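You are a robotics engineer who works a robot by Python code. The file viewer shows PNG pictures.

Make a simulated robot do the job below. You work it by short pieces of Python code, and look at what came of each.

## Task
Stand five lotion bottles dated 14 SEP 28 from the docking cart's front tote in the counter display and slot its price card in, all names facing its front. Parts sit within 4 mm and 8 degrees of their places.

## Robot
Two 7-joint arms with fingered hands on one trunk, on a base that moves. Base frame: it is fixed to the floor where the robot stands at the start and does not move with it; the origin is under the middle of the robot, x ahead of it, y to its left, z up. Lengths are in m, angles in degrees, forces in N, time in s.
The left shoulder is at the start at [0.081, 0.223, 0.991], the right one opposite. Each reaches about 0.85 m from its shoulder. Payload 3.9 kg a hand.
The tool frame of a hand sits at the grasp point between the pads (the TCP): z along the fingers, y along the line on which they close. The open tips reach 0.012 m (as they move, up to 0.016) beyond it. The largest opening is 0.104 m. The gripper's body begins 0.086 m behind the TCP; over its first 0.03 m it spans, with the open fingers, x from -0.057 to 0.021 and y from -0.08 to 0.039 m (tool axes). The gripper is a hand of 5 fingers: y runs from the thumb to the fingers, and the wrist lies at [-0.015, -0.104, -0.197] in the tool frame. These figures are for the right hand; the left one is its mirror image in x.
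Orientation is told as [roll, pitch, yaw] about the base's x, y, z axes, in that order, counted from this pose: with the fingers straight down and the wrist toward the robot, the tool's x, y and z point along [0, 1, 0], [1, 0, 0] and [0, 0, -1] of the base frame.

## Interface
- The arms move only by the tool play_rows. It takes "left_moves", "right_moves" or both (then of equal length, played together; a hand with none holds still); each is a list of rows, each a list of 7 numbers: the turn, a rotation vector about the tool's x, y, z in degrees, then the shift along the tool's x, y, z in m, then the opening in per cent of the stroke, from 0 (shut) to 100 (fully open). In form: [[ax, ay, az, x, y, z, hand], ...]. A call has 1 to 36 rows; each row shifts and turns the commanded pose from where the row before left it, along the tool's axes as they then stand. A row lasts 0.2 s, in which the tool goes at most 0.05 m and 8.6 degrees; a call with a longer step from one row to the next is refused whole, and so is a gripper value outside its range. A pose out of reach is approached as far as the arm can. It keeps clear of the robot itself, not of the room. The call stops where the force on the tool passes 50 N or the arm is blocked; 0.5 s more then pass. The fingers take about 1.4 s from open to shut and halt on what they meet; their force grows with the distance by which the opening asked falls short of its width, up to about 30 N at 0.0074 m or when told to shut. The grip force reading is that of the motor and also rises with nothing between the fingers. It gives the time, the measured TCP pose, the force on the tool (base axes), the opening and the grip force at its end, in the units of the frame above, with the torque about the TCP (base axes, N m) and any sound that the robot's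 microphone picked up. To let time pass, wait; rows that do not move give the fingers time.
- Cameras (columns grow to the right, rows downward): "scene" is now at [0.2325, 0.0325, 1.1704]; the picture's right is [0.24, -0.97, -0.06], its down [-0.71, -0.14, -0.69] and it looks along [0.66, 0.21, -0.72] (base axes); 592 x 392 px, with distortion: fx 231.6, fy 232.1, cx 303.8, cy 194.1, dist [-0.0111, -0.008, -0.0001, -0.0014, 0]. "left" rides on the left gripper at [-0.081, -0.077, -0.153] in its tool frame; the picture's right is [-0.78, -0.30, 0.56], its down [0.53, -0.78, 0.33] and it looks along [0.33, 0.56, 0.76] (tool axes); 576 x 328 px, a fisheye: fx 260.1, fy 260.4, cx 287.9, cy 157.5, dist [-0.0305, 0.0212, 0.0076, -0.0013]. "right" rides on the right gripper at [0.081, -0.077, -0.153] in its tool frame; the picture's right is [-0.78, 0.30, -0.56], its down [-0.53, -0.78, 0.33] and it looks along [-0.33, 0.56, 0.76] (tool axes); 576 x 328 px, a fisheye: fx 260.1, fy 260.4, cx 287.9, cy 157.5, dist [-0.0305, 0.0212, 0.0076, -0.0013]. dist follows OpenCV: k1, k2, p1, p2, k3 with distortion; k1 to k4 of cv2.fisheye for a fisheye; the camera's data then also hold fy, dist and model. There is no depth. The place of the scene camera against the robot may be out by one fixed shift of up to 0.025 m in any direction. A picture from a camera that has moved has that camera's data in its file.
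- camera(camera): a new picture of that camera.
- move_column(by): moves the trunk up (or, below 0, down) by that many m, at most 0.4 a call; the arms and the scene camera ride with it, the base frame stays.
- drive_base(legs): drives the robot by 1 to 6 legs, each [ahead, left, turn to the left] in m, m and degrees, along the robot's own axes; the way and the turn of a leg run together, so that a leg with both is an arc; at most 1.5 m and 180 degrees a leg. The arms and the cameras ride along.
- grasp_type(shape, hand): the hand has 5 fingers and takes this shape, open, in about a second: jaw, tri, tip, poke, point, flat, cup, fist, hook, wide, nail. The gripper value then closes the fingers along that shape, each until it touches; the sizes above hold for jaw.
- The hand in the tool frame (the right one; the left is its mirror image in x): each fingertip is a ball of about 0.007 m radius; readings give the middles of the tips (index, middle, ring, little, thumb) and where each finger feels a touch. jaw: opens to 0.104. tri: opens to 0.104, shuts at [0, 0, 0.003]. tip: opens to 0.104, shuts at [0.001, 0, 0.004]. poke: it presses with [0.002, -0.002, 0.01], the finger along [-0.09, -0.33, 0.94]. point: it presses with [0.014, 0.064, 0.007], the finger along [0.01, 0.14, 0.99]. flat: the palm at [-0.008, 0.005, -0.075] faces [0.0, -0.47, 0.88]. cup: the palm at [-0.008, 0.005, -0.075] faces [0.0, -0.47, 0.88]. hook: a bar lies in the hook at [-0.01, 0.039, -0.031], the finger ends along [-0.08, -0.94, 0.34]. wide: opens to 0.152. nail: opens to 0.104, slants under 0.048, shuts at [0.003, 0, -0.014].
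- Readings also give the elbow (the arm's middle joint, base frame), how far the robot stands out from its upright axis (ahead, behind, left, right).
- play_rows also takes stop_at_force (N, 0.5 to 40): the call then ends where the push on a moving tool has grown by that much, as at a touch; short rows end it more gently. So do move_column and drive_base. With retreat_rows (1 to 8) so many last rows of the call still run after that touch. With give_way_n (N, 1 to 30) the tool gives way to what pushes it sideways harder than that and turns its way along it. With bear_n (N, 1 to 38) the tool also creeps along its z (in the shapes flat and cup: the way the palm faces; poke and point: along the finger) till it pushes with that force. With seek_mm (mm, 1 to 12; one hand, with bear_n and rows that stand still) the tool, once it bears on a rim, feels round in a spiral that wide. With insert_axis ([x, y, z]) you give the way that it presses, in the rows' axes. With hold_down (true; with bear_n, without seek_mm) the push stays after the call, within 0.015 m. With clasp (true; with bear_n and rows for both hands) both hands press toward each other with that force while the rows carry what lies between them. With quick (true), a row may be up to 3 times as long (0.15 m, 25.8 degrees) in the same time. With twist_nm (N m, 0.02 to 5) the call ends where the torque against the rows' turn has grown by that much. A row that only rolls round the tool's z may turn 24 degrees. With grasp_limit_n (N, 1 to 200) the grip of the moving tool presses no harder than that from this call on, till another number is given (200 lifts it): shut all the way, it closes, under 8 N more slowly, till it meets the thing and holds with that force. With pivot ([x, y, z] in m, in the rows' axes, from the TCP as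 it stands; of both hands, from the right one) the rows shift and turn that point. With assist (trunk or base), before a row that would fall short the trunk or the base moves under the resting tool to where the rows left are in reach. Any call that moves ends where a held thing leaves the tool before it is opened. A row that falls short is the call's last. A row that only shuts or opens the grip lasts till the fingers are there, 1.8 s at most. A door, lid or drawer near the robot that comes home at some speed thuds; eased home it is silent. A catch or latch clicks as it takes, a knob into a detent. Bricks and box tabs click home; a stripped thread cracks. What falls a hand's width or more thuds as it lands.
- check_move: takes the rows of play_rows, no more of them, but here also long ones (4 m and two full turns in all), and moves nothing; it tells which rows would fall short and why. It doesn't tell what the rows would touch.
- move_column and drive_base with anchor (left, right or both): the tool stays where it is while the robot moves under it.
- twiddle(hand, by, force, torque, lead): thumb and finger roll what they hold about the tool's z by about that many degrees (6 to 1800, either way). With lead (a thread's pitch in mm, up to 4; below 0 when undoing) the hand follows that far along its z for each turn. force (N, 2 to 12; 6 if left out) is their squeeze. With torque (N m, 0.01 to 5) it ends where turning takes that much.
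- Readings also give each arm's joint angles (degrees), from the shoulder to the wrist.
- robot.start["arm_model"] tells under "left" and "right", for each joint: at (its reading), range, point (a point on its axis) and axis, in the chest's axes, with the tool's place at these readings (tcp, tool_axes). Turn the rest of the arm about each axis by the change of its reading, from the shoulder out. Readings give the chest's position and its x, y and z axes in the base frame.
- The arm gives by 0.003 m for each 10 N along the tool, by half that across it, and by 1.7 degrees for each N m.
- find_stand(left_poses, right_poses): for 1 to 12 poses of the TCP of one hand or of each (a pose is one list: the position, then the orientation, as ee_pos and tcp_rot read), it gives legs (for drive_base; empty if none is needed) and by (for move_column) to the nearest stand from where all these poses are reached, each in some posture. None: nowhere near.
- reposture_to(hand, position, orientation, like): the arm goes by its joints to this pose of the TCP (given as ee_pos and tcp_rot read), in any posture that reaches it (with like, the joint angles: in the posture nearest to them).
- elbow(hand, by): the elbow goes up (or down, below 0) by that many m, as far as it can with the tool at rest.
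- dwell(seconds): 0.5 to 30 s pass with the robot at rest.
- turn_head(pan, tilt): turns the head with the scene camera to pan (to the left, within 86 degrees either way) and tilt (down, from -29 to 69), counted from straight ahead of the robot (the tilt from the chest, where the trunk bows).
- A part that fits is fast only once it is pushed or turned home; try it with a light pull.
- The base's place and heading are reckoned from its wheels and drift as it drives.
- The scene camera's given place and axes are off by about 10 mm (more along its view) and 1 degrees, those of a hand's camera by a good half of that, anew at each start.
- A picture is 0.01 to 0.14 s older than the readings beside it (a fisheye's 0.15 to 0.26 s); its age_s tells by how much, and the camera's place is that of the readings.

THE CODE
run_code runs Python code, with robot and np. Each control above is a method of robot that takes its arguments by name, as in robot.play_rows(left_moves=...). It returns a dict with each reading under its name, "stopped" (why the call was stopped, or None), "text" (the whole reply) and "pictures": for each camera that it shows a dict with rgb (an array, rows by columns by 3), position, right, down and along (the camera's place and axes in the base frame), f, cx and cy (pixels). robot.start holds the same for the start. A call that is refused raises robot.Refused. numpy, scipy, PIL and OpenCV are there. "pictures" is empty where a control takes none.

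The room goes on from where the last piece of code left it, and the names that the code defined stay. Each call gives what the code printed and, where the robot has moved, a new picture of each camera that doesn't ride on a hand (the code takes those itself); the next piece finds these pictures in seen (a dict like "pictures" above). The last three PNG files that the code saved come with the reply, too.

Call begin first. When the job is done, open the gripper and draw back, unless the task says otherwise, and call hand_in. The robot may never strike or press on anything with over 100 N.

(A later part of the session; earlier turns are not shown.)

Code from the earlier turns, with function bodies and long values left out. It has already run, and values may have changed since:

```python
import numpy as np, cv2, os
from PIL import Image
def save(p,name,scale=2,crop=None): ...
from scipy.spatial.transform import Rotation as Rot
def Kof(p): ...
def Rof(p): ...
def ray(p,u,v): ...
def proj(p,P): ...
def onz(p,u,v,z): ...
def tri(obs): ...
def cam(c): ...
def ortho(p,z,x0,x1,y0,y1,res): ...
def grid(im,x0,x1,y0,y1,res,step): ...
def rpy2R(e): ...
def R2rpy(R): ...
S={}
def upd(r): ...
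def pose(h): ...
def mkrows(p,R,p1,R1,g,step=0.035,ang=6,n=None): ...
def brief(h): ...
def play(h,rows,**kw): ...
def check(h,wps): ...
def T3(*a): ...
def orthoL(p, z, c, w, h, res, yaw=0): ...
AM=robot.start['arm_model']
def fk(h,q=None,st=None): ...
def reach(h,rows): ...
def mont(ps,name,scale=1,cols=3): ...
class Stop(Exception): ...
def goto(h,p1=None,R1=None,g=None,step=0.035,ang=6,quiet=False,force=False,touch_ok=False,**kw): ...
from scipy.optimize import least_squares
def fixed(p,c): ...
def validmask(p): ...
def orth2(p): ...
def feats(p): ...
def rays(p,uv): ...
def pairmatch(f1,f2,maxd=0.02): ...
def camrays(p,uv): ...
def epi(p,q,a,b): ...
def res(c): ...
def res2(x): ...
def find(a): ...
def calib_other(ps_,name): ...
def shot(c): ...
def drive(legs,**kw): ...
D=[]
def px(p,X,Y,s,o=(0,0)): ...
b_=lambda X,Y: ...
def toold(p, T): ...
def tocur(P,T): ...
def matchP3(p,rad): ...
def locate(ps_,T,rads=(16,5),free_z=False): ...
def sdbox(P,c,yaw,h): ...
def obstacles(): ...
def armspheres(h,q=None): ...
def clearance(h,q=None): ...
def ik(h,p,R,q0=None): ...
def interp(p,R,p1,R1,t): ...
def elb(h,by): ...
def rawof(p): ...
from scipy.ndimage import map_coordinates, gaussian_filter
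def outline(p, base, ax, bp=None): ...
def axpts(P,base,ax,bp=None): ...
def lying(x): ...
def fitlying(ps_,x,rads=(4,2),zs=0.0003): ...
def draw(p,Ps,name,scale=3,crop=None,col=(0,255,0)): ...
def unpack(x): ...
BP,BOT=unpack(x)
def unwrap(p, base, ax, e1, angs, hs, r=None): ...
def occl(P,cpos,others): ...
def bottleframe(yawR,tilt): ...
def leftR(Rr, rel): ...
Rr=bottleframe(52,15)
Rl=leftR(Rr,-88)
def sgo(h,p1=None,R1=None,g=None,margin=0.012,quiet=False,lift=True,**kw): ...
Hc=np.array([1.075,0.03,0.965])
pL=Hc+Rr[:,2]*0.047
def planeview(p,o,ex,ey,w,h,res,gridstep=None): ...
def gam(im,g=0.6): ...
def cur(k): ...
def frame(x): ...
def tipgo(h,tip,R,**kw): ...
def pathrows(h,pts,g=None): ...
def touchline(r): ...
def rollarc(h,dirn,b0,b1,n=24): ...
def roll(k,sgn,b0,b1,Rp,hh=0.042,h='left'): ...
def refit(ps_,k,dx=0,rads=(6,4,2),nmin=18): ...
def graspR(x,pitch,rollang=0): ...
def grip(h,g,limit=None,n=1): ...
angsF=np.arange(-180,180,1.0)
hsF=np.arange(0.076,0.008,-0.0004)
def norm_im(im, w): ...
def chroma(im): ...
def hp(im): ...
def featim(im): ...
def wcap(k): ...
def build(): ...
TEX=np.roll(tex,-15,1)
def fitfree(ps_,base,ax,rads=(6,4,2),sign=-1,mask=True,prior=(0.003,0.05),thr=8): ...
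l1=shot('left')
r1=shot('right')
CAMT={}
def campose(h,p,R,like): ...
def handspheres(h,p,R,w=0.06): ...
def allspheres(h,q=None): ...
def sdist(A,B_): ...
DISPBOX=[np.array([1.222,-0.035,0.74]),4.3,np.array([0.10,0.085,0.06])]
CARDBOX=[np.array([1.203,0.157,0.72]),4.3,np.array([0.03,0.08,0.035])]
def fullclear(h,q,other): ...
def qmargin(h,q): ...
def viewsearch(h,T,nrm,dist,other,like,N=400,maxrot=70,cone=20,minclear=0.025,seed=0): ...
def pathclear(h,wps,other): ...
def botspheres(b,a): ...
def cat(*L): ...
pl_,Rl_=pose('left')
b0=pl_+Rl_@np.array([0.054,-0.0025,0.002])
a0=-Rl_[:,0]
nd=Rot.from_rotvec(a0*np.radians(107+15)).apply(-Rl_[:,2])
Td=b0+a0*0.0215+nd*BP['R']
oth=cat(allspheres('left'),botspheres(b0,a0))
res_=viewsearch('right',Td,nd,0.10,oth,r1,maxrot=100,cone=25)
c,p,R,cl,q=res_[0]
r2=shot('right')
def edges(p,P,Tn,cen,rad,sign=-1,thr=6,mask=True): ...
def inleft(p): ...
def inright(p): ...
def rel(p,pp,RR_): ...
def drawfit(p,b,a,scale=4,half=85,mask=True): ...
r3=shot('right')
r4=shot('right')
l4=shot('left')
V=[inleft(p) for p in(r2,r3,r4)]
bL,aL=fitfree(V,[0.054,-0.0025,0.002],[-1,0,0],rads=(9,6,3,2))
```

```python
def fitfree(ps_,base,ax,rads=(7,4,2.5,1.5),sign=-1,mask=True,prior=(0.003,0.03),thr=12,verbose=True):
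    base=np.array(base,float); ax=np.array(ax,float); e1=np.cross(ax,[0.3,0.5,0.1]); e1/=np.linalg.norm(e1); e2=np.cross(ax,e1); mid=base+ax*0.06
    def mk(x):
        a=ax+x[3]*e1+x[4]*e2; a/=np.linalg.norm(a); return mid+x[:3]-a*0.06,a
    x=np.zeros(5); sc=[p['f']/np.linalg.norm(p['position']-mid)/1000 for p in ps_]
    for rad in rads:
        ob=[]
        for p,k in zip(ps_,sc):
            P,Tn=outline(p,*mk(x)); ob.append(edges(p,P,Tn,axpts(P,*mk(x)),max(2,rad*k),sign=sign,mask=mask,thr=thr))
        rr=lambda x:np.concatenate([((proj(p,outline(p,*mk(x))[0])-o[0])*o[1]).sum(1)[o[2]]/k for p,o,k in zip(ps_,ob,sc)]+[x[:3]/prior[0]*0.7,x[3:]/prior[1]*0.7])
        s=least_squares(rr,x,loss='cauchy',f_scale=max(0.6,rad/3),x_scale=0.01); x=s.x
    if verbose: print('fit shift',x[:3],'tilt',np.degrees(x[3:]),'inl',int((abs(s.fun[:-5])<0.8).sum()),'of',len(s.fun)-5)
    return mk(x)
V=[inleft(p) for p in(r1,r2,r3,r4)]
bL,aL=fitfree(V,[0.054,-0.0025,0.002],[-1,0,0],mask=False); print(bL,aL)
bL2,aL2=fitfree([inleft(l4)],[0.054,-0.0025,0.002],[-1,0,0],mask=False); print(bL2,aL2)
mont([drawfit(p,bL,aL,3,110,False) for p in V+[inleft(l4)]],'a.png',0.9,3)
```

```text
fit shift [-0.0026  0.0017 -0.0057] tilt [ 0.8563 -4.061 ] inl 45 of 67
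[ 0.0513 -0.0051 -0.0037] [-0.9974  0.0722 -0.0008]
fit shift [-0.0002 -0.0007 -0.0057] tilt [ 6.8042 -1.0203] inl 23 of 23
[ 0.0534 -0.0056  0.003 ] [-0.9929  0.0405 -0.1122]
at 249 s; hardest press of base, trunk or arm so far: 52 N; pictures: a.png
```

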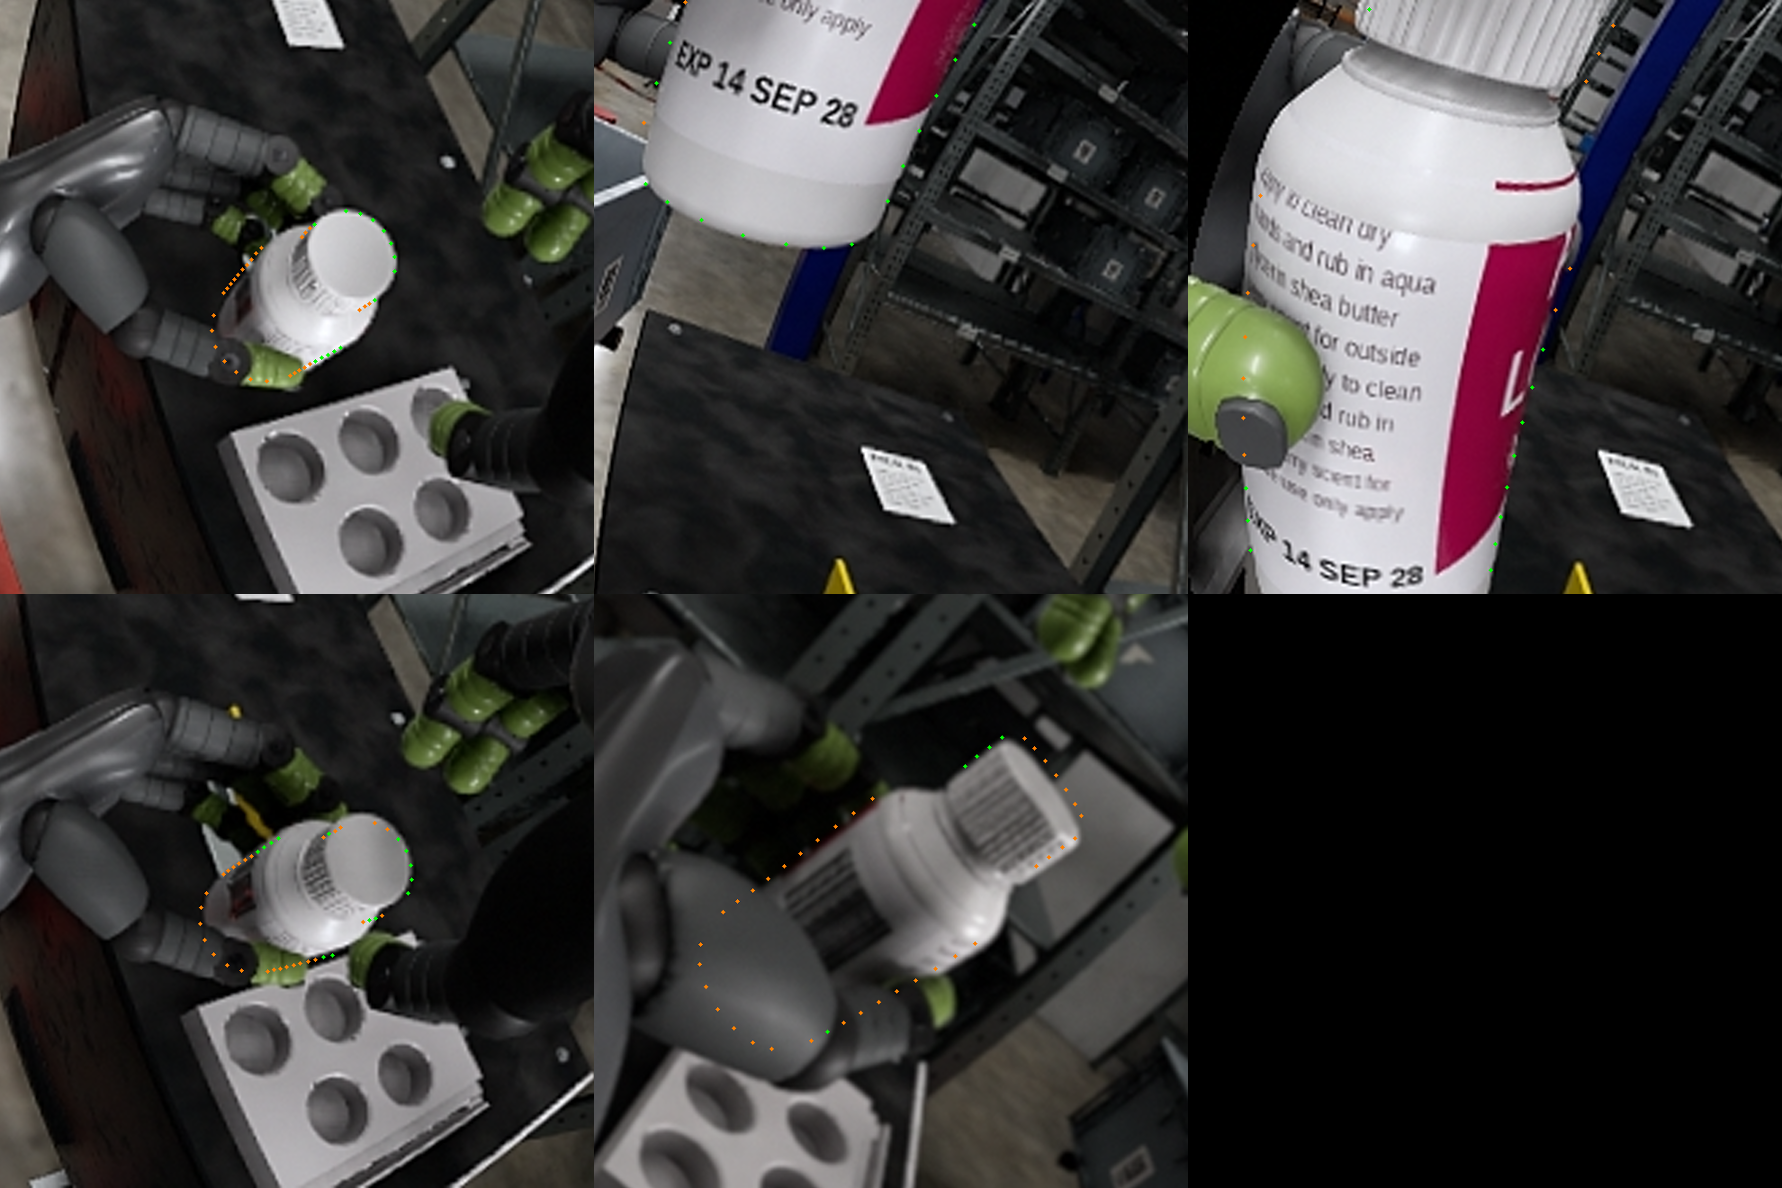

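```python
def align(R,zdir):
    z=R[:,2]; zdir=zdir/np.linalg.norm(zdir); c=np.cross(z,zdir); s_=np.linalg.norm(c)
    return R if s_<1e-9 else Rot.from_rotvec(c/s_*np.arctan2(s_,z@zdir)).as_matrix()@R
aL=np.array([-0.998,0.063,0.0]); aL/=np.linalg.norm(aL); capL=bL+np.array([-0.9974,0.0722,-0.0008])*0.1
pl_,Rl_=pose('left'); capW=pl_+Rl_@capL; aW=Rl_@aL
Rc=align(Rr,-aW)
sgo('right',capW+aW*0.02,Rc,step=0.01,quiet=True)
r=sgo('right',capW+aW*0.0015,Rc,step=0.003,stop_at_force=3); print(touchline(r))
r5=shot('right'); l5=shot('left'); pr_,Rr_=pose('right')
b_,a_=fitfree([inright(r5)],Rr_.T@(capW-aW*0.1-pr_),Rr_.T@aW,mask=False,prior=(0.002,0.01)); print('cap in right tool',b_+a_*0.1,a_)
mont([drawfit(inright(r5),b_,a_,5,80,False),draw(l5,[pr_+np.array(S['right_fingertips'])@Rr_.T],None,5,(240,100,400,260))],'a.png',1,2)
```

```text
right t 251.9 pos [1.0736, 0.0323, 0.9679] rpy [-0.2, -11.2, 52.1] F [0.4, -0.2, -0.9] w 0.0511 gf 0.1 J [116.1, 19.0, -77.0, 108.9, 58.4, -96.1, 79.2] elb [1.2082, -0.2985, 1.0782] STOP: None
   clear (0.2552, 'upper', 'cart2')
['left_touch: [[-0.0055, 0.0194, 0.0024], [0.012, 0.0193, 0.0024], [0.0274, 0.0194, 0.0002], -, [0.0015, -0.0254, 0.0008]]']
fit shift [ 0.      0.0022 -0.0007] tilt [6.0153 0.7272] inl 13 of 14
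cap in right tool [0.0055 0.0017 0.001 ] [ 0.0862 -0.0664 -0.9941]
at 252 s; hardest press of base, trunk or arm so far: 52 N; pictures: scene, a.png
```

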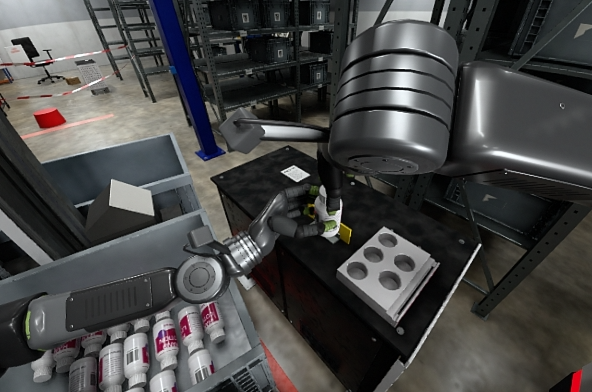

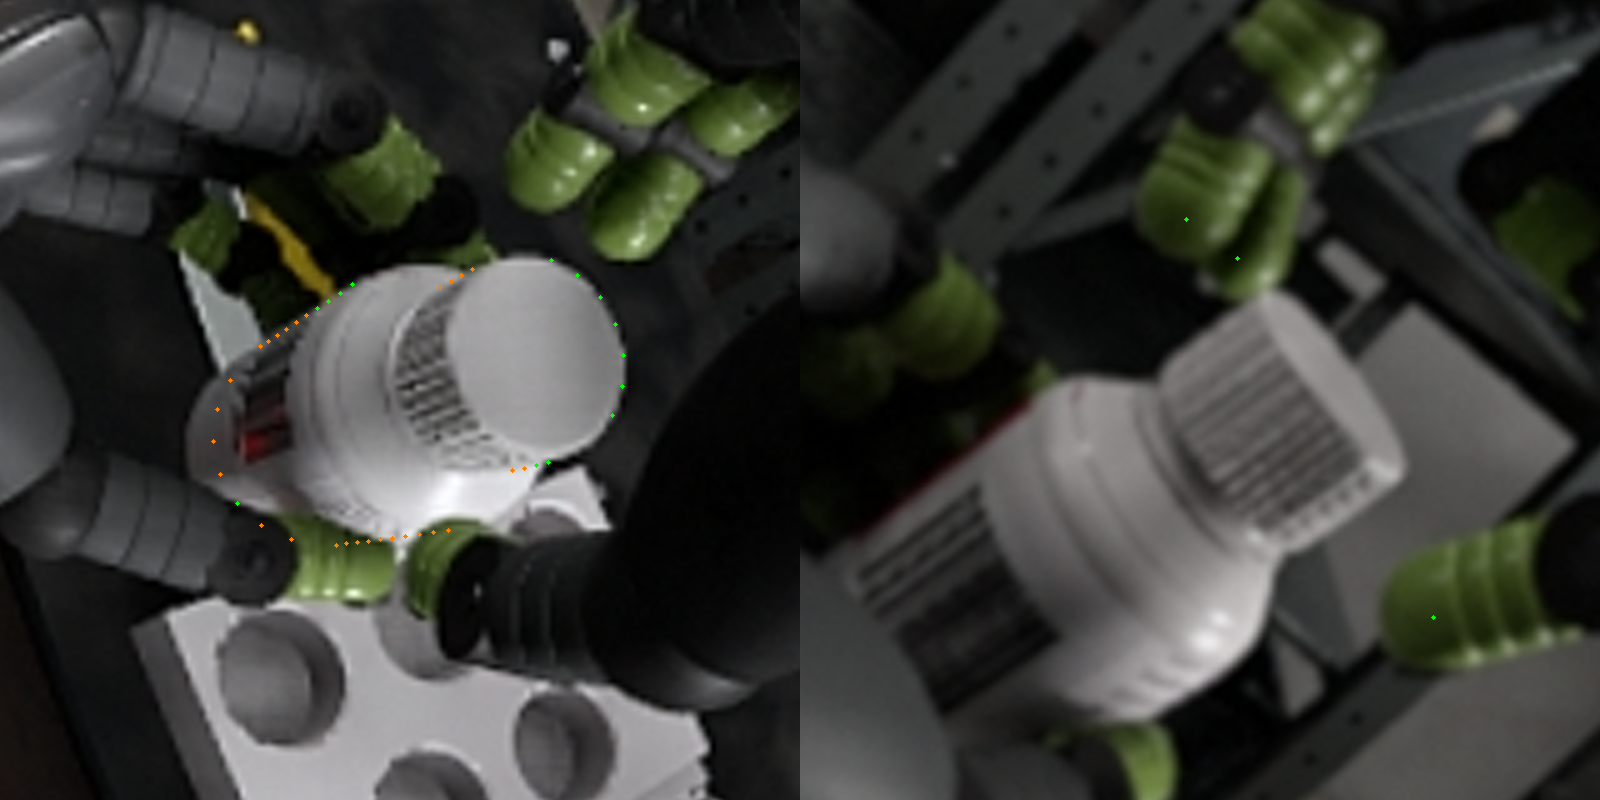

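```python
cc=proj(inright(r5),b_+a_*0.055)[0].astype(int); o5=(cc[0]-80,cc[1]-80)
def T2(X1,Y1,X2,Y2):
    X,rs=tri([px(r5,X1,Y1,5,o5),px(l5,X2-800,Y2,5,(240,100))]); return Rr_.T@(X-pr_),rs
print('cap top',T2(537,357,1333,378)); print('index',T2(547,178,1187,215)); print('thumb',T2(455,570,1432,612)); print(S['right_fingertips'])
q5=inright(r5)
for z in(-0.008,-0.005,-0.002): print(z,onz(q5,*px(r5,537,357,5,o5)[1:],z))
print('index on z',onz(q5,*px(r5,547,178,5,o5)[1:],0.004),'middle',onz(q5,*px(r5,630,225,5,o5)[1:],0.004))
print('left cam: planned cap top',(proj(l5,capW+aW*0.0066)[0]-[240,100])*5+[800,0])
```

```text
cap top (array([ 0.0032,  0.0021, -0.0017]), [array([-0.1,  1.8]), array([-0.7, -1.8])])
index (array([0.0093, 0.0338, 0.0033]), [array([0. , 1.2]), array([-0.5, -1.3])])
thumb (array([ 0.0027, -0.0324,  0.0022]), [array([-0.3,  2.1]), array([-1. , -2.2])])
[[0.0088, 0.0325, 0.004], [-0.0082, 0.0335, 0.004], [-0.0252, -0.0073, -0.0553], [-0.0365, -0.0081, -0.0618], [0.0003, -0.034, 0.003]]
-0.008 [ 0.0068  0.0002 -0.008 ]
-0.005 [ 0.0053  0.0018 -0.005 ]
-0.002 [ 0.0037  0.0033 -0.002 ]
index on z [0.0094 0.0353 0.004 ] middle [-0.008   0.0366  0.004 ]
left cam: planned cap top [1350.4778  354.4626]
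at 252 s; hardest press of base, trunk or arm so far: 52 N; pictures: none, as the robot has not moved
```

```python
def tmove(h,d,step=0.002,**kw):
    p,R=pose(h); return goto(h,p+R@np.array(d),R,step=step,force=True,**kw)
tmove('right',[0.003,0.001,0.0035])
grip('right',0,15,n=3); print(S['right_fingertips'],S['left_contact_force'],S['right_ft_torque'])
r5=shot('right'); l5=shot('left'); save(r5,'a.png',4,(170,100,370,290)); save(l5,'b.png',4,(220,90,420,280))
```

```text
right t 252.9 pos [1.0723, 0.0347, 0.9655] rpy [-0.2, -11.2, 52.1] F [0.3, 0.3, 0.0] w 0.0511 gf 0.1 J [115.8, 18.5, -77.3, 108.5, 57.9, -95.9, 79.3] elb [1.2086, -0.2975, 1.0711] STOP: None
right t 255.2 pos [1.0723, 0.0346, 0.9653] rpy [-0.2, -11.2, 52.1] F [-0.2, 0.5, -0.3] w 0.0233 gf 11.7 J [115.8, 18.5, -77.3, 108.5, 57.9, -95.9, 79.3] elb [1.2086, -0.2975, 1.0711] STOP: None
['left_touch: [[-0.0061, 0.02, 0.0016], [0.0109, 0.0193, 0.0025], [0.0271, 0.0193, 0.0009], -, [0.0, -0.0247, 0.0007]]', 'right_touch: [[0.0071, 0.012, 0.0032], [-0.0055, 0.0137, 0.0045], -, -, [-0.0006, -0.0158, 0.0021]]']
[[0.0088, 0.0169, 0.0038], [-0.008, 0.0182, 0.0028], [-0.0249, -0.0066, -0.0634], [-0.0355, -0.0077, -0.0677], [-0.0003, -0.0215, 0.0032]] [-0.4, 0.3, -1.3] [-0.04, 0.0, -0.01]
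at 255 s; hardest press of base, trunk or arm so far: 52 N; pictures: scene, a.png, b.png
```

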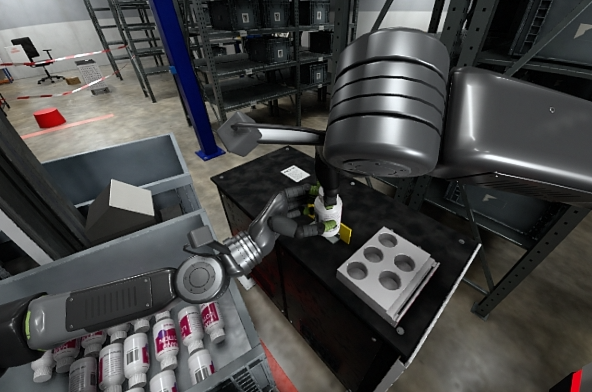

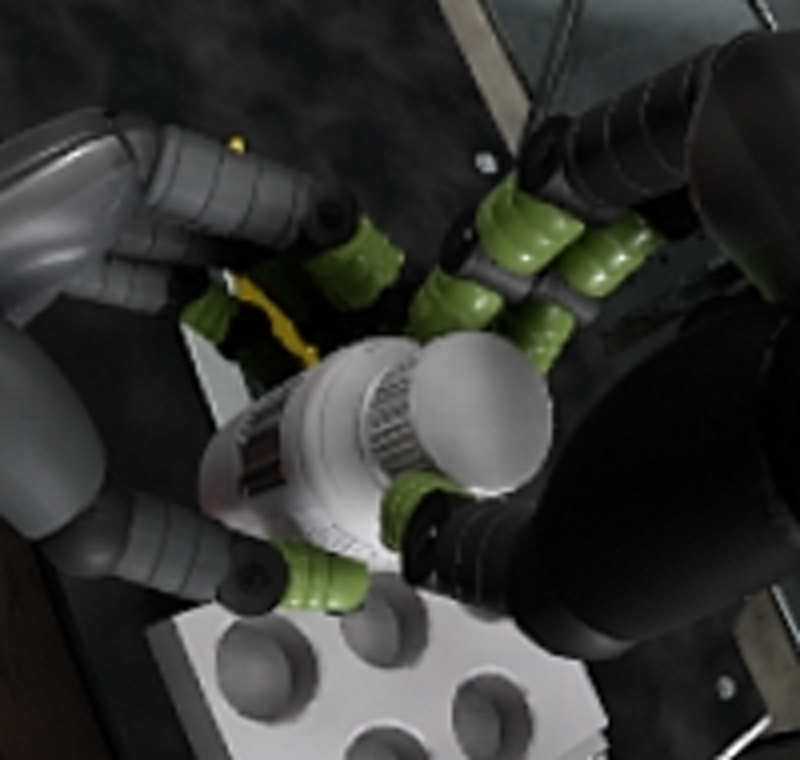

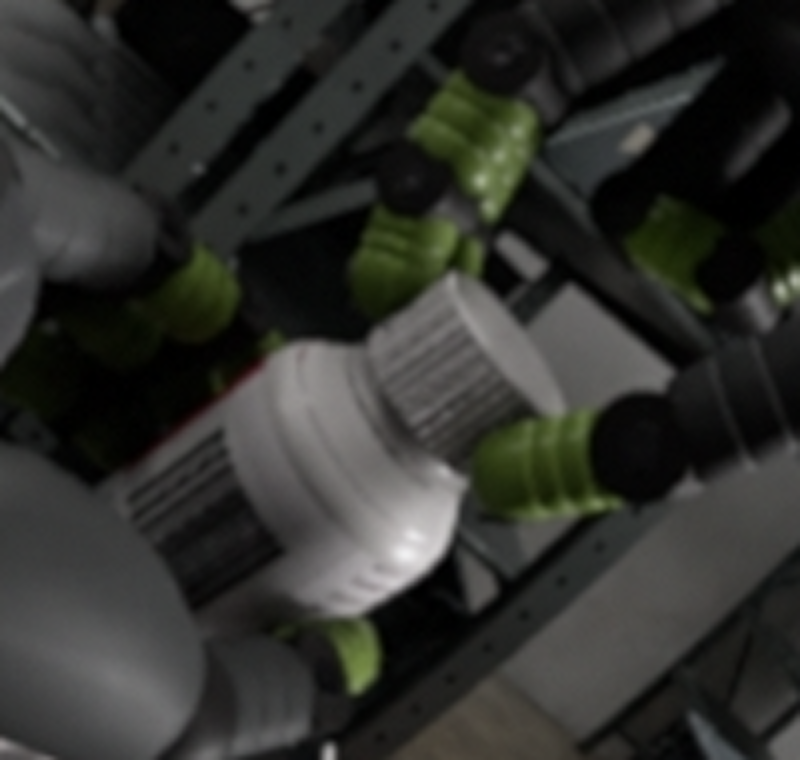

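```python
grip('right',0,15,n=2)
grip('left',68,n=2); upd(robot.dwell(seconds=0.5)); brief('right'); print(touchline(S),S['right_mean force'])
tmove('left',[0,0,-0.06],step=0.01)
l6=shot('left'); r6=shot('right')
sgo('left',[0.96,0.13,0.93],Rl)
sgo('right',[1.14,0.0,0.94],[0,0,55],step=0.02,ang=3); print(touchline(S))
l7=shot('left'); r7=shot('right'); s7=shot('scene')
V=[inright(p) for p in (l6,l7,r6,r7,s7)]
for p in V: p['minb']=45
bR,aR=fitfree(V,[0.0008,-0.0015,0.1015],[0,0,-1.],mask=False,prior=(0.003,0.05)); print(bR,aR,bR+aR*0.0975)
mont([drawfit(p,bR,aR,4,75,False) for p in V],'a.png',1,3)
```

```text
right t 255.9 pos [1.0723, 0.0347, 0.9655] rpy [-0.3, -11.2, 52.1] F [0.2, -0.5, 0.5] w 0.022 gf 11.4 J [115.8, 18.5, -77.3, 108.5, 57.9, -95.9, 79.3] elb [1.2077, -0.2947, 1.0773] STOP: None
['left_touch: [[-0.006, 0.0199, 0.0022], [0.0111, 0.0193, 0.0023], [0.0271, 0.019, 0.0014], -, [0.0009, -0.0248, 0.0008]]', 'right_touch: [[0.0074, 0.0121, 0.0039], [-0.0068, 0.013, 0.0038], -, -, [0.0003, -0.0166, 0.0026]]']
left t 257.5 pos [1.0816, 0.0412, 0.9203] rpy [-90.7, -14.8, 53.9] F [0.3, 0.3, 0.4] w 0.0703 gf 0.1 J [73.3, 50.0, -77.4, 117.0, 127.6, 21.4, 17.3] elb [0.5735, 0.1571, 0.8947] STOP: None
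['right_touch: [[0.0071, 0.0118, 0.0039], [-0.0056, 0.0129, 0.004], -, -, [0.0003, -0.0161, 0.0029]]']
right t 258.0 pos [1.0733, 0.0352, 0.9647] rpy [-0.2, -11.2, 52.1] F [0.2, -1.3, -0.4] w 0.0219 gf 11.9 J [115.7, 18.5, -77.3, 108.6, 57.9, -95.9, 79.3] elb [1.2066, -0.2944, 1.0742] STOP: None
['right_touch: [[0.0077, 0.0123, 0.0036], [-0.0058, 0.0124, 0.0037], -, -, [-0.0001, -0.0165, 0.0023]]'] [-0.01, -0.14, 0.27]
left t 259.8 pos [1.0327, 0.0789, 0.9194] rpy [-90.7, -14.8, 53.9] F [0.6, 0.4, -0.9] w 0.0704 gf 0.1 J [61.0, 58.2, -62.8, 118.3, 109.5, 11.8, 34.5] elb [0.5169, 0.1386, 0.8814] STOP: None
left t 261.4 pos [0.9597, 0.1282, 0.9313] rpy [-90.6, -15.0, 54.1] F [-0.1, -0.5, -0.4] w 0.0704 gf 0.1 J [63.5, 73.8, -66.1, 118.1, 63.5, 17.7, 88.3] elb [0.446, 0.1288, 0.9366] STOP: None
   clear (0.0918, 'palm', 'wall_far')
right t 262.7 pos [1.1392, 0.0003, 0.9399] rpy [0.0, -0.3, 54.8] F [0.6, 0.1, 0.1] w 0.0219 gf 12.2 J [111.6, 29.4, -75.4, 105.0, 67.4, -90.8, 64.4] elb [1.2375, -0.3465, 1.0526] STOP: None
   clear (0.243, 'upper', 'shelf')
['right_touch: [[0.0069, 0.0122, 0.0043], [-0.0059, 0.0129, 0.0042], -, -, [-0.0005, -0.0158, 0.0029]]']
fit shift [-0.0048  0.0027  0.0034] tilt [ 1.276  -2.5298] inl 48 of 83
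[-0.0065 -0.0003  0.1049] [ 0.0418  0.0264 -0.9988] [-0.0024  0.0022  0.0075]
at 263 s; hardest press of base, trunk or arm so far: 52 N; pictures: scene, a.png
```

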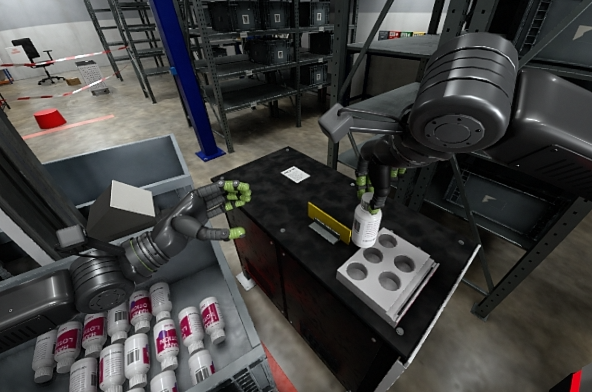

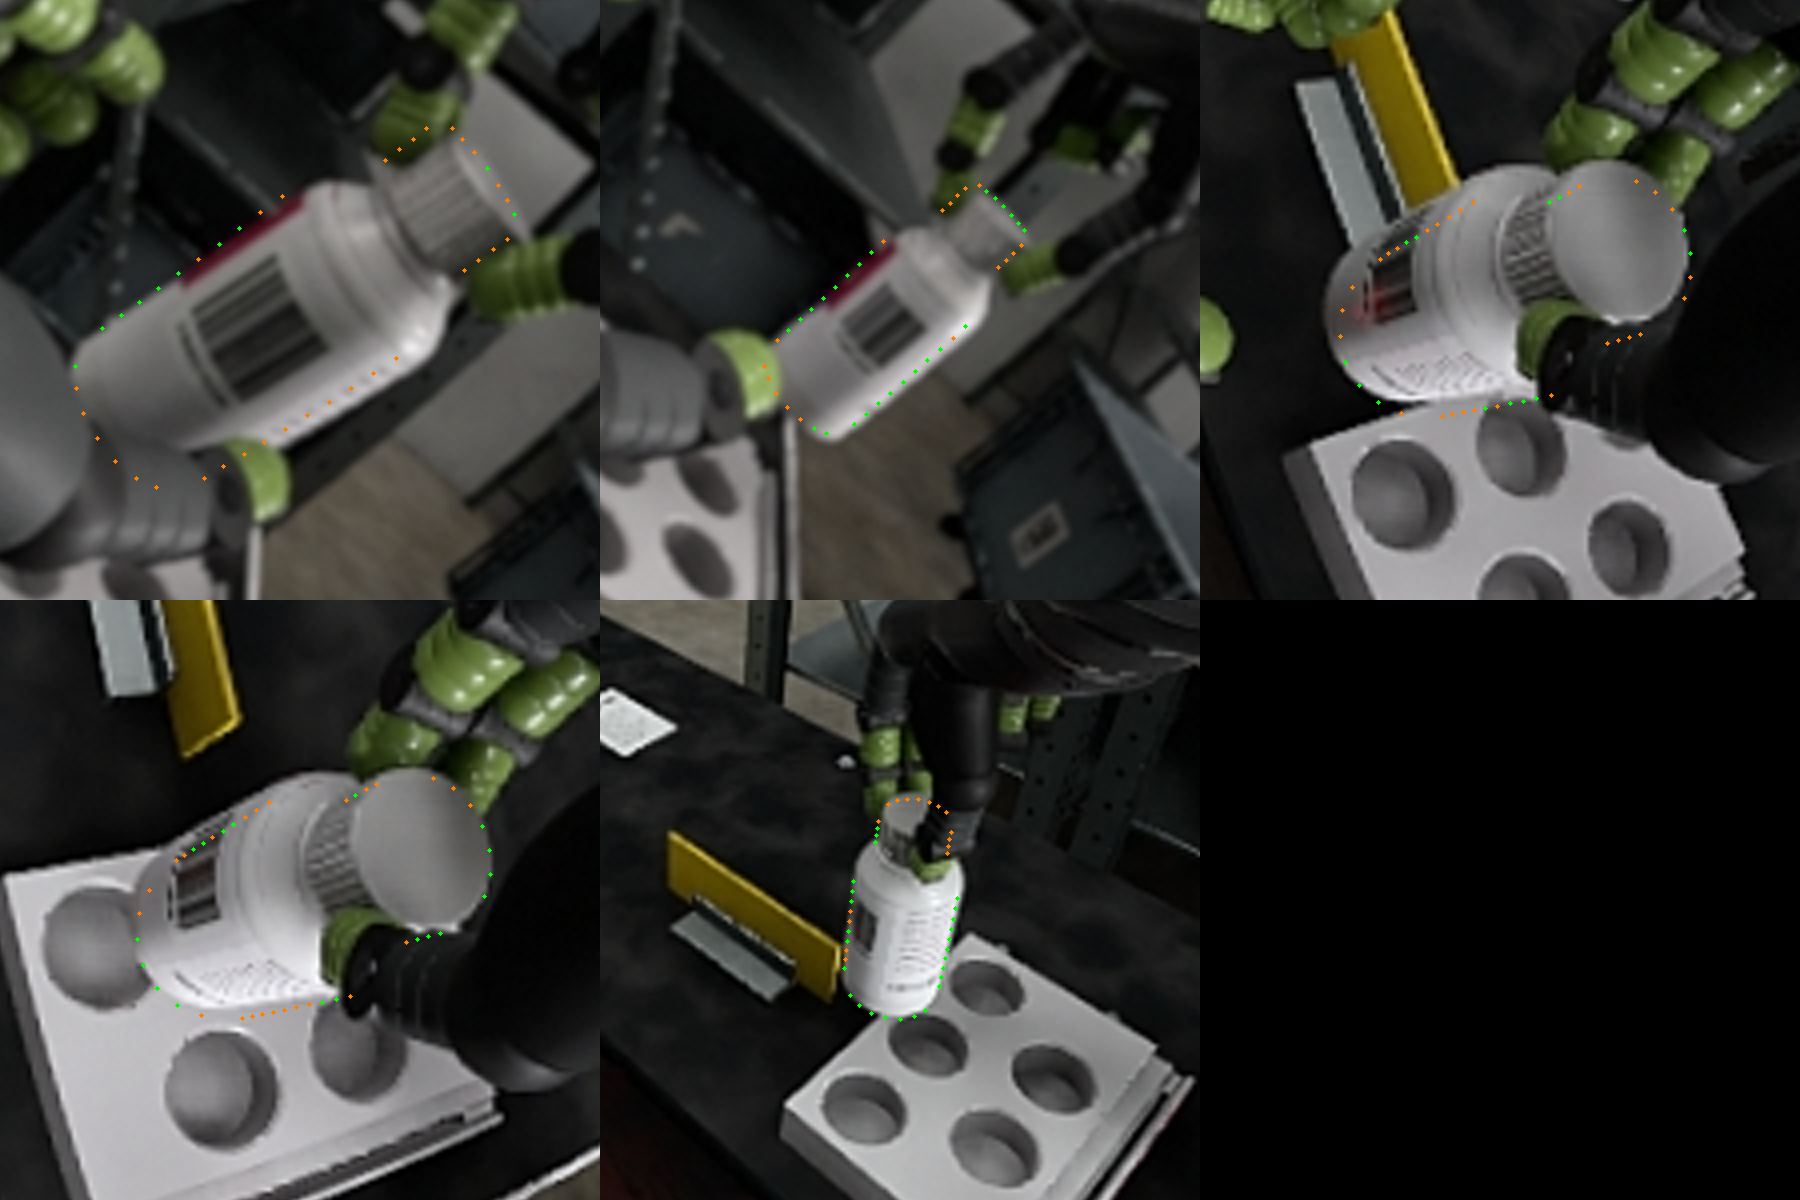

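```python
DS=dict(pu=0.065,pv=0.064,rh=0.0245,vb=0.033,uw=0.0975)
def holes(ds): return {'h1':(-ds['pu'],0),'h2':(0,0),'h3':(ds['pu'],0),'h4':(-ds['pu']/2,-ds['pv']),'h5':(ds['pu']/2,-ds['pv'])}
def dW(T,uvw):
    uvw=np.atleast_2d(np.array(uvw,float)); return uvw@Rot.from_euler('z',T[3]).as_matrix().T+T[:3]
def dmodel(T,ds,skip=()):
    P=[];Tn=[];C=[];sg=[]
    for k,(u,v) in holes(ds).items():
        if k in skip: continue
        for a in np.radians(np.arange(0,360,15)):
            P.append([u+ds['rh']*np.cos(a),v+ds['rh']*np.sin(a),0]); Tn.append([-np.sin(a),np.cos(a),0]); C.append([u+0.04*np.cos(a),v+0.04*np.sin(a),0])
    for u in np.linspace(-0.09,0.09,19): P.append([u,ds['vb'],0]); Tn.append([1,0,0]); C.append([u,0,0])
    for v in np.linspace(-0.09,0.027,13):
        for s_ in(-1,1): P.append([s_*ds['uw'],v,0]); Tn.append([0,1,0]); C.append([0,v,0])
    return dW(T,P),dW(np.r_[0,0,0,T[3]],Tn),dW(T,C)
def occ3(P,cpos,bots):
    return occlL(P[None],cpos,bots)[0] if bots else np.zeros(len(P),bool)
def occlL(P,cpos,others):
    o=np.zeros(P.shape[:2],bool); v=cpos-P; v/=np.linalg.norm(v,axis=2,keepdims=True)
    for t in np.arange(0.003,0.25,0.003):
        X=P+t*v
        for b,a in others:
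            w=X-b; hh=w@a; dd=np.linalg.norm(w-hh[...,None]*a,axis=2); o|=(hh>-0.003)&(hh<0.11)&(dd<np.where(hh<0.082,0.026,0.019))
    return o
def fitdisp(ps_,T0,bots=(),skip=(),shape=False,zs=0.001,rads=(4,2)):
    x=np.r_[T0,[DS[k] for k in DS]] if shape else np.array(T0,float)
    if shape: x=np.r_[x,np.zeros(3*len(ps_))]
    def mk(x,i):
        if not shape: return x[:4],DS
        return x[:4]+np.r_[x[9+3*i:12+3*i],0],dict(zip(DS,x[4:9]))
    for rad in rads:
        ob=[]
        for i,p in enumerate(ps_):
            P,Tn,C=dmodel(*mk(x,i),skip); e,nn,ok=edges(p,P,Tn,C,rad,thr=7); ob.append((e,nn,ok&~occ3(P,p['position'],bots)))
        rr=lambda x:np.concatenate([((proj(p,dmodel(*mk(x,i),skip)[0])-o[0])*o[1]).sum(1)[o[2]] for i,(p,o) in enumerate(zip(ps_,ob))]+([x[9:]/0.0015] if shape else [[(x[2]-T0[2])/zs]]))
        s=least_squares(rr,x,loss='soft_l1',f_scale=0.4,x_scale=0.01); x=s.x
    print('disp',x[:3],round(np.degrees(x[3]),2),x[4:9],'n',len(s.fun),'res',round(np.median(abs(s.fun)),2))
    return x
x=fitdisp(D,[1.2162,0.0072,0.718,np.radians(4.3)],shape=True); print(x[9:].reshape(-1,3)); TDisp=x[:4]; DS=dict(zip(DS,x[4:9]))
# well depth from the floor circle
ims=[]
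for dep in(0.025,0.03,0.035):
    ims.append(draw(D[2],[dW(TDisp,[[u+(DS['rh']-0.0007)*np.cos(a),v+(DS['rh']-0.0007)*np.sin(a),-dep] for u,v in holes(DS).values() for a in np.radians(np.arange(0,180,15))])],None,4,(90,110,250,250)))
ims.append(draw(D[2],[dmodel(TDisp,DS)[0]],None,4,(90,110,250,250)))
mont(ims,'a.png',1,2)
V=[inright(r6)]; V[0]['minb']=40
bR,aR=fitfree(V,[0.0008,-0.0015,0.1],[0,0,-1.],mask=False,prior=(0.003,0.05),thr=8); print(bR,aR,bR+aR*0.0975)
Image.fromarray(drawfit(V[0],bR,aR,6,70,False)).save('b.png')
```

```text
disp [1.2165 0.0083 0.7167] 4.33 [0.0652 0.0652 0.024  0.0343 0.0987] n 672 res 0.25
[[-0.0033 -0.      0.0002]
 [ 0.0005  0.0014 -0.0001]
 [-0.0005 -0.0003  0.0008]
 [ 0.0023 -0.0003 -0.0012]]
fit shift [ 0.0016  0.0029 -0.0008] tilt [ 0.6548 -1.0789] inl 22 of 23
[0.0012 0.0008 0.0992] [ 0.0195  0.0103 -0.9998] [0.0031 0.0018 0.0017]
at 263 s; hardest press of base, trunk or arm so far: 52 N; pictures: a.png, b.png
```

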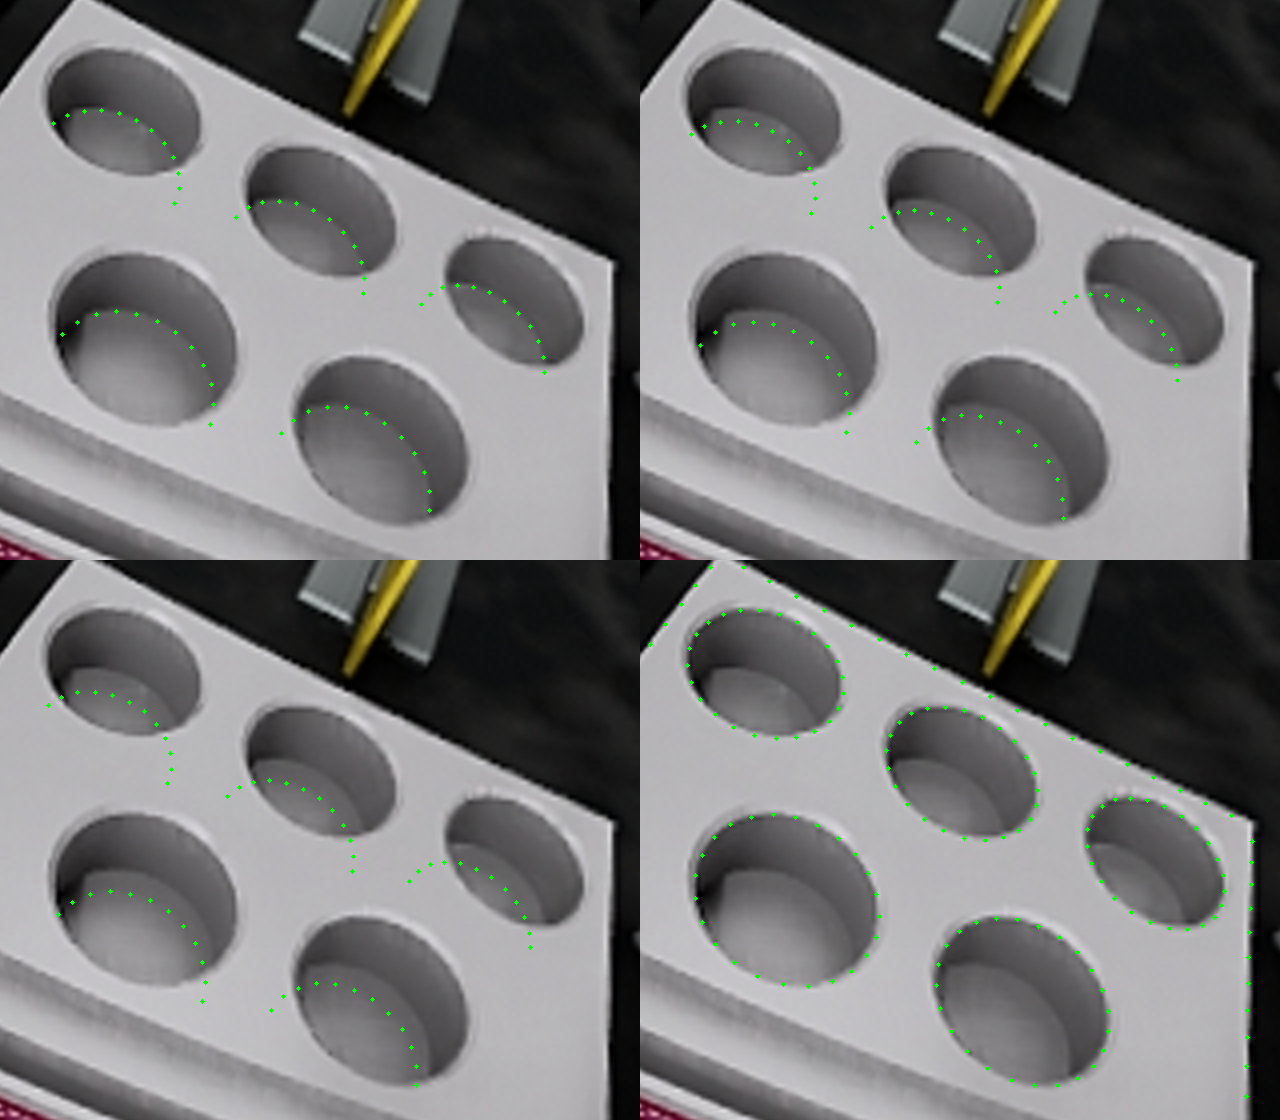

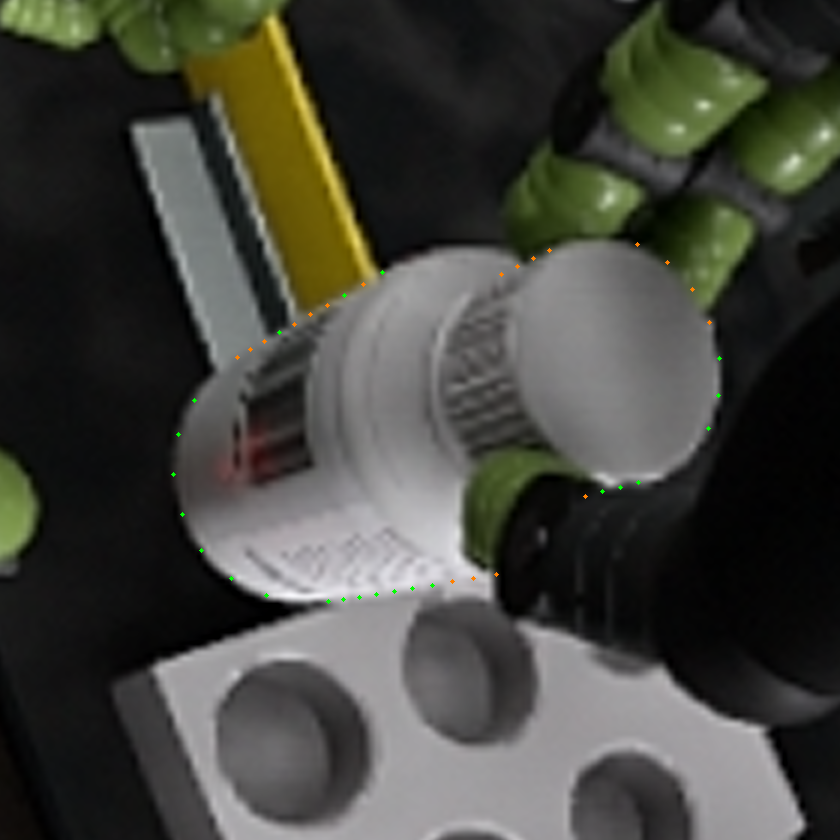

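```python
FT=featim(TEX)
def nameang(ps_,b,a,e1,hmin=0.012,guess=None,span=180,bots=(),show=None):
    # direction of the name's centre, in degrees CCW about a from e1
    e1=e1-(e1@a)*a; e1=e1/np.linalg.norm(e1); cost=np.zeros(360); ims=[]
    for p in ps_:
        im,cs,d,P=unwrap(p,b,a,e1,angsF,hsF,r=0.0229); f=featim(im)
        g=im.astype(float); green=(g[...,1]>g[...,2]*1.25+6)&(g[...,1]>=g[...,0])
        w=np.clip(cs-0.35,0,1)*~green*((hsF>hmin)&(hsF<0.069))[:,None]
        if bots: w=w*~occlL(P,p['position'],bots)
        for s_ in range(360): cost[s_]+=(w*np.minimum(((f-np.roll(FT,s_-180,1))**2).sum(2),1.5)).sum()/w.sum()
        ims.append((im*(0.3+0.7*(w>0))[...,None]).astype(np.uint8))
    c=cost.copy()
    if guess is not None: c[abs((angsF-guess+180)%360-180)>span]=9e9
    j=c.argmin(); y0,y1,y2=cost[j-1],cost[j],cost[(j+1)%360]; ang=angsF[j]+0.5*(y0-y2)/max(y0-2*y1+y2,1e-9)
    if show:
        ims.append(np.roll(TEX,j-180,1).clip(0,255).astype(np.uint8)); mont(ims,show,2.4,1)
    return ang,y1/len(ps_)
q=inright(l6); q['minb']=45
b_,a_=fitfree([q],bR,aR,mask=False,prior=(0.003,0.02))
nu,c=nameang([q],b_,a_,np.array([0,1.,0]),show='b.png'); print('name heading minus hand yaw',nu,c,'-> hand yaw needed',-85.7-nu)
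def placeR(psi,aR): 
    R=rpy2R([0,0,psi]); return Rot.align_vectors([[0,0,1.]],[R@aR])[0].as_matrix()@R
def hole(k,T=None): return dW(TDisp if T is None else T,[*holes(DS)[k],0])[0]
for psi in(0,15,30,60,90,110):
    R=placeR(psi,aR); q_,e=ik('right',hole('h3')+[0,0,0.076],R); print(psi,q_.round(),round(e,4),fk('right',q_)[0][3],clearance('right',q_))
```

```text
fit shift [ 0.0006 -0.0063  0.0012] tilt [-0.1173  1.1756] inl 12 of 15
name heading minus hand yaw -33.1089179170038 0.013252182490051206 -> hand yaw needed -52.5910820829962
0 [100.  22. -87.  78.  49. -98. 100.] 0.0001 [ 1.221  -0.3053  0.9831] (0.1582, 'palm', 'bench')
15 [ 99.  27. -86.  84.  48. -89.  88.] 0.0002 [ 1.2333 -0.3316  0.9809] (0.1581, 'palm', 'bench')
30 [ 98.  32. -85.  88.  50. -80.  75.] 0.0 [ 1.2421 -0.3561  0.9772] (0.1582, 'palm', 'bench')
60 [ 95.  38. -81.  87.  61. -63.  40.] 0.0001 [ 1.2506 -0.3908  0.9683] (0.1582, 'palm', 'bench')
90 [ 93.  37. -76.  77.  86. -59.  -7.] 0.0001 [ 1.2496 -0.3908  0.9601] (0.1582, 'palm', 'bench')
110 [ 93.  33. -72.  65.  99. -67. -37.] 0.0 [ 1.2431 -0.3671  0.9559] (0.1252, 'wrist', 'shelf')
at 263 s; hardest press of base, trunk or arm so far: 52 N; pictures: b.png
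```

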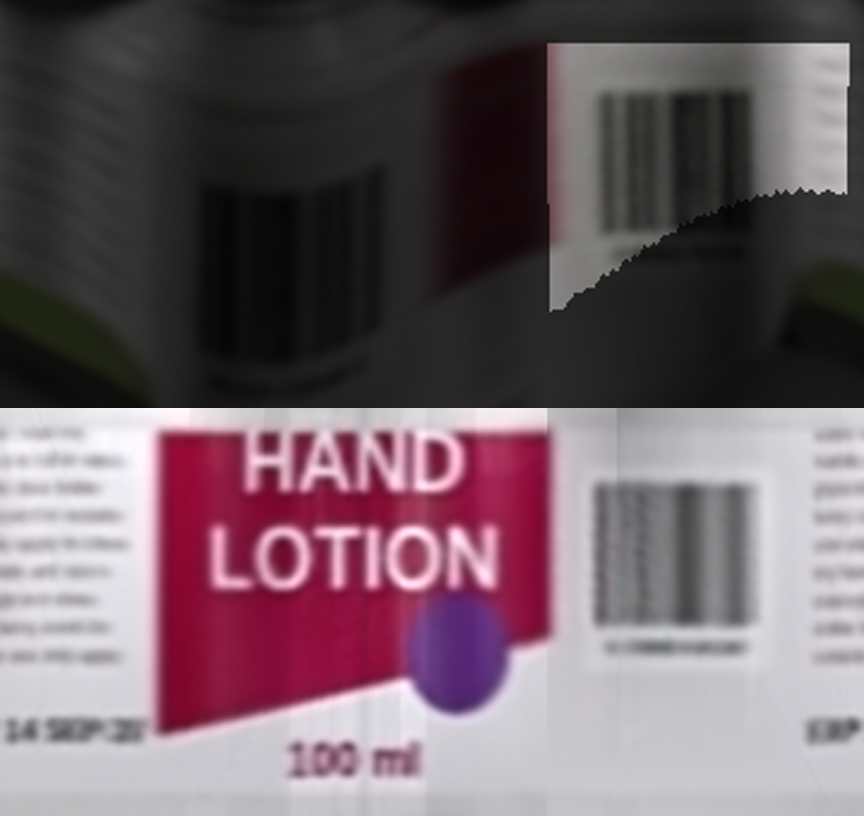

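```python
STAND={}
def standing(): return [(v,np.array([0,0,1.])) for v in STAND.values()]
def basego(B_,R,**kw): return sgo('right',np.array(B_)-R@bR,R,**kw)
def baseW(): p,R=pose('right'); return p+R@bR,R@aR
def servo(k,R,hz,n=2):
    for i in range(n):
        r_=shot('right'); T=fitdisp([r_],TDisp,bots=[baseW()]+standing(),skip=list(STAND),zs=0.0003); b,a=baseW(); e=hole(k,T)-b
        print('  offset',e[:2],'height',-e[2],'tilt',np.degrees(a[:2]))
        if np.linalg.norm(e[:2])<0.0008 or i==n-1: break
        p,Rc_=pose('right'); goto('right',p+np.r_[e[:2],hz+e[2]],R,step=0.003,quiet=True)
    return r_,T,e
R=placeR(20,aR); H=hole('h3')
basego(H+[-0.03,-0.02,0.075],R,step=0.02,ang=4)
basego(H+[0,0,0.008],R,step=0.01)
r_,T,e=servo('h3',R,0.008,3); print(touchline(S))
b,a=baseW(); draw(r_,[dmodel(T,DS)[0],outline(r_,b,a)[0]],'a.png',5,(90,120,330,328));
upd(robot.turn_head(pan=-8,tilt=30)); s7=shot('scene'); save(s7,'b.png',6,(230,120,430,290))
```

```text
right t 265.5 pos [1.2513, -0.0094, 0.8904] rpy [1.2, -0.7, 20.1] F [0.1, 0.6, -0.2] w 0.0219 gf 11.9 J [108.8, 30.8, -81.6, 94.1, 57.1, -97.5, 84.5] elb [1.2417, -0.3534, 1.0286] STOP: None
   clear (0.2094, 'palm', 'shelf')
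right t 267.8 pos [1.2803, 0.0087, 0.8255] rpy [1.0, -0.7, 20.3] F [0.3, 0.8, -0.7] w 0.0219 gf 12.3 J [102.8, 29.6, -85.2, 87.5, 51.7, -88.9, 83.1] elb [1.2419, -0.3475, 0.9984] STOP: None
   clear (0.1781, 'palm', 'shelf')
disp [1.2184 0.0113 0.7167] 4.52 [] n 92 res 0.25
  offset [0.0023 0.0043] height 0.009663330393053005 tilt [-0.1453  0.0704]
disp [1.2178 0.0098 0.7167] 4.55 [] n 83 res 0.27
  offset [-0.0015 -0.0017] height 0.0074479616610797494 tilt [0.0105 0.2335]
disp [1.2167 0.0089 0.7167] 4.75 [] n 85 res 0.31
  offset [-0.0014 -0.0005] height 0.007048552658767138 tilt [0.1708 0.0807]
['right_touch: [[0.0068, 0.0125, 0.004], [-0.0062, 0.0132, 0.0042], -, -, [0.0001, -0.0162, 0.0027]]']
at 270 s; hardest press of base, trunk or arm so far: 52 N; pictures: scene, a.png, b.png
```

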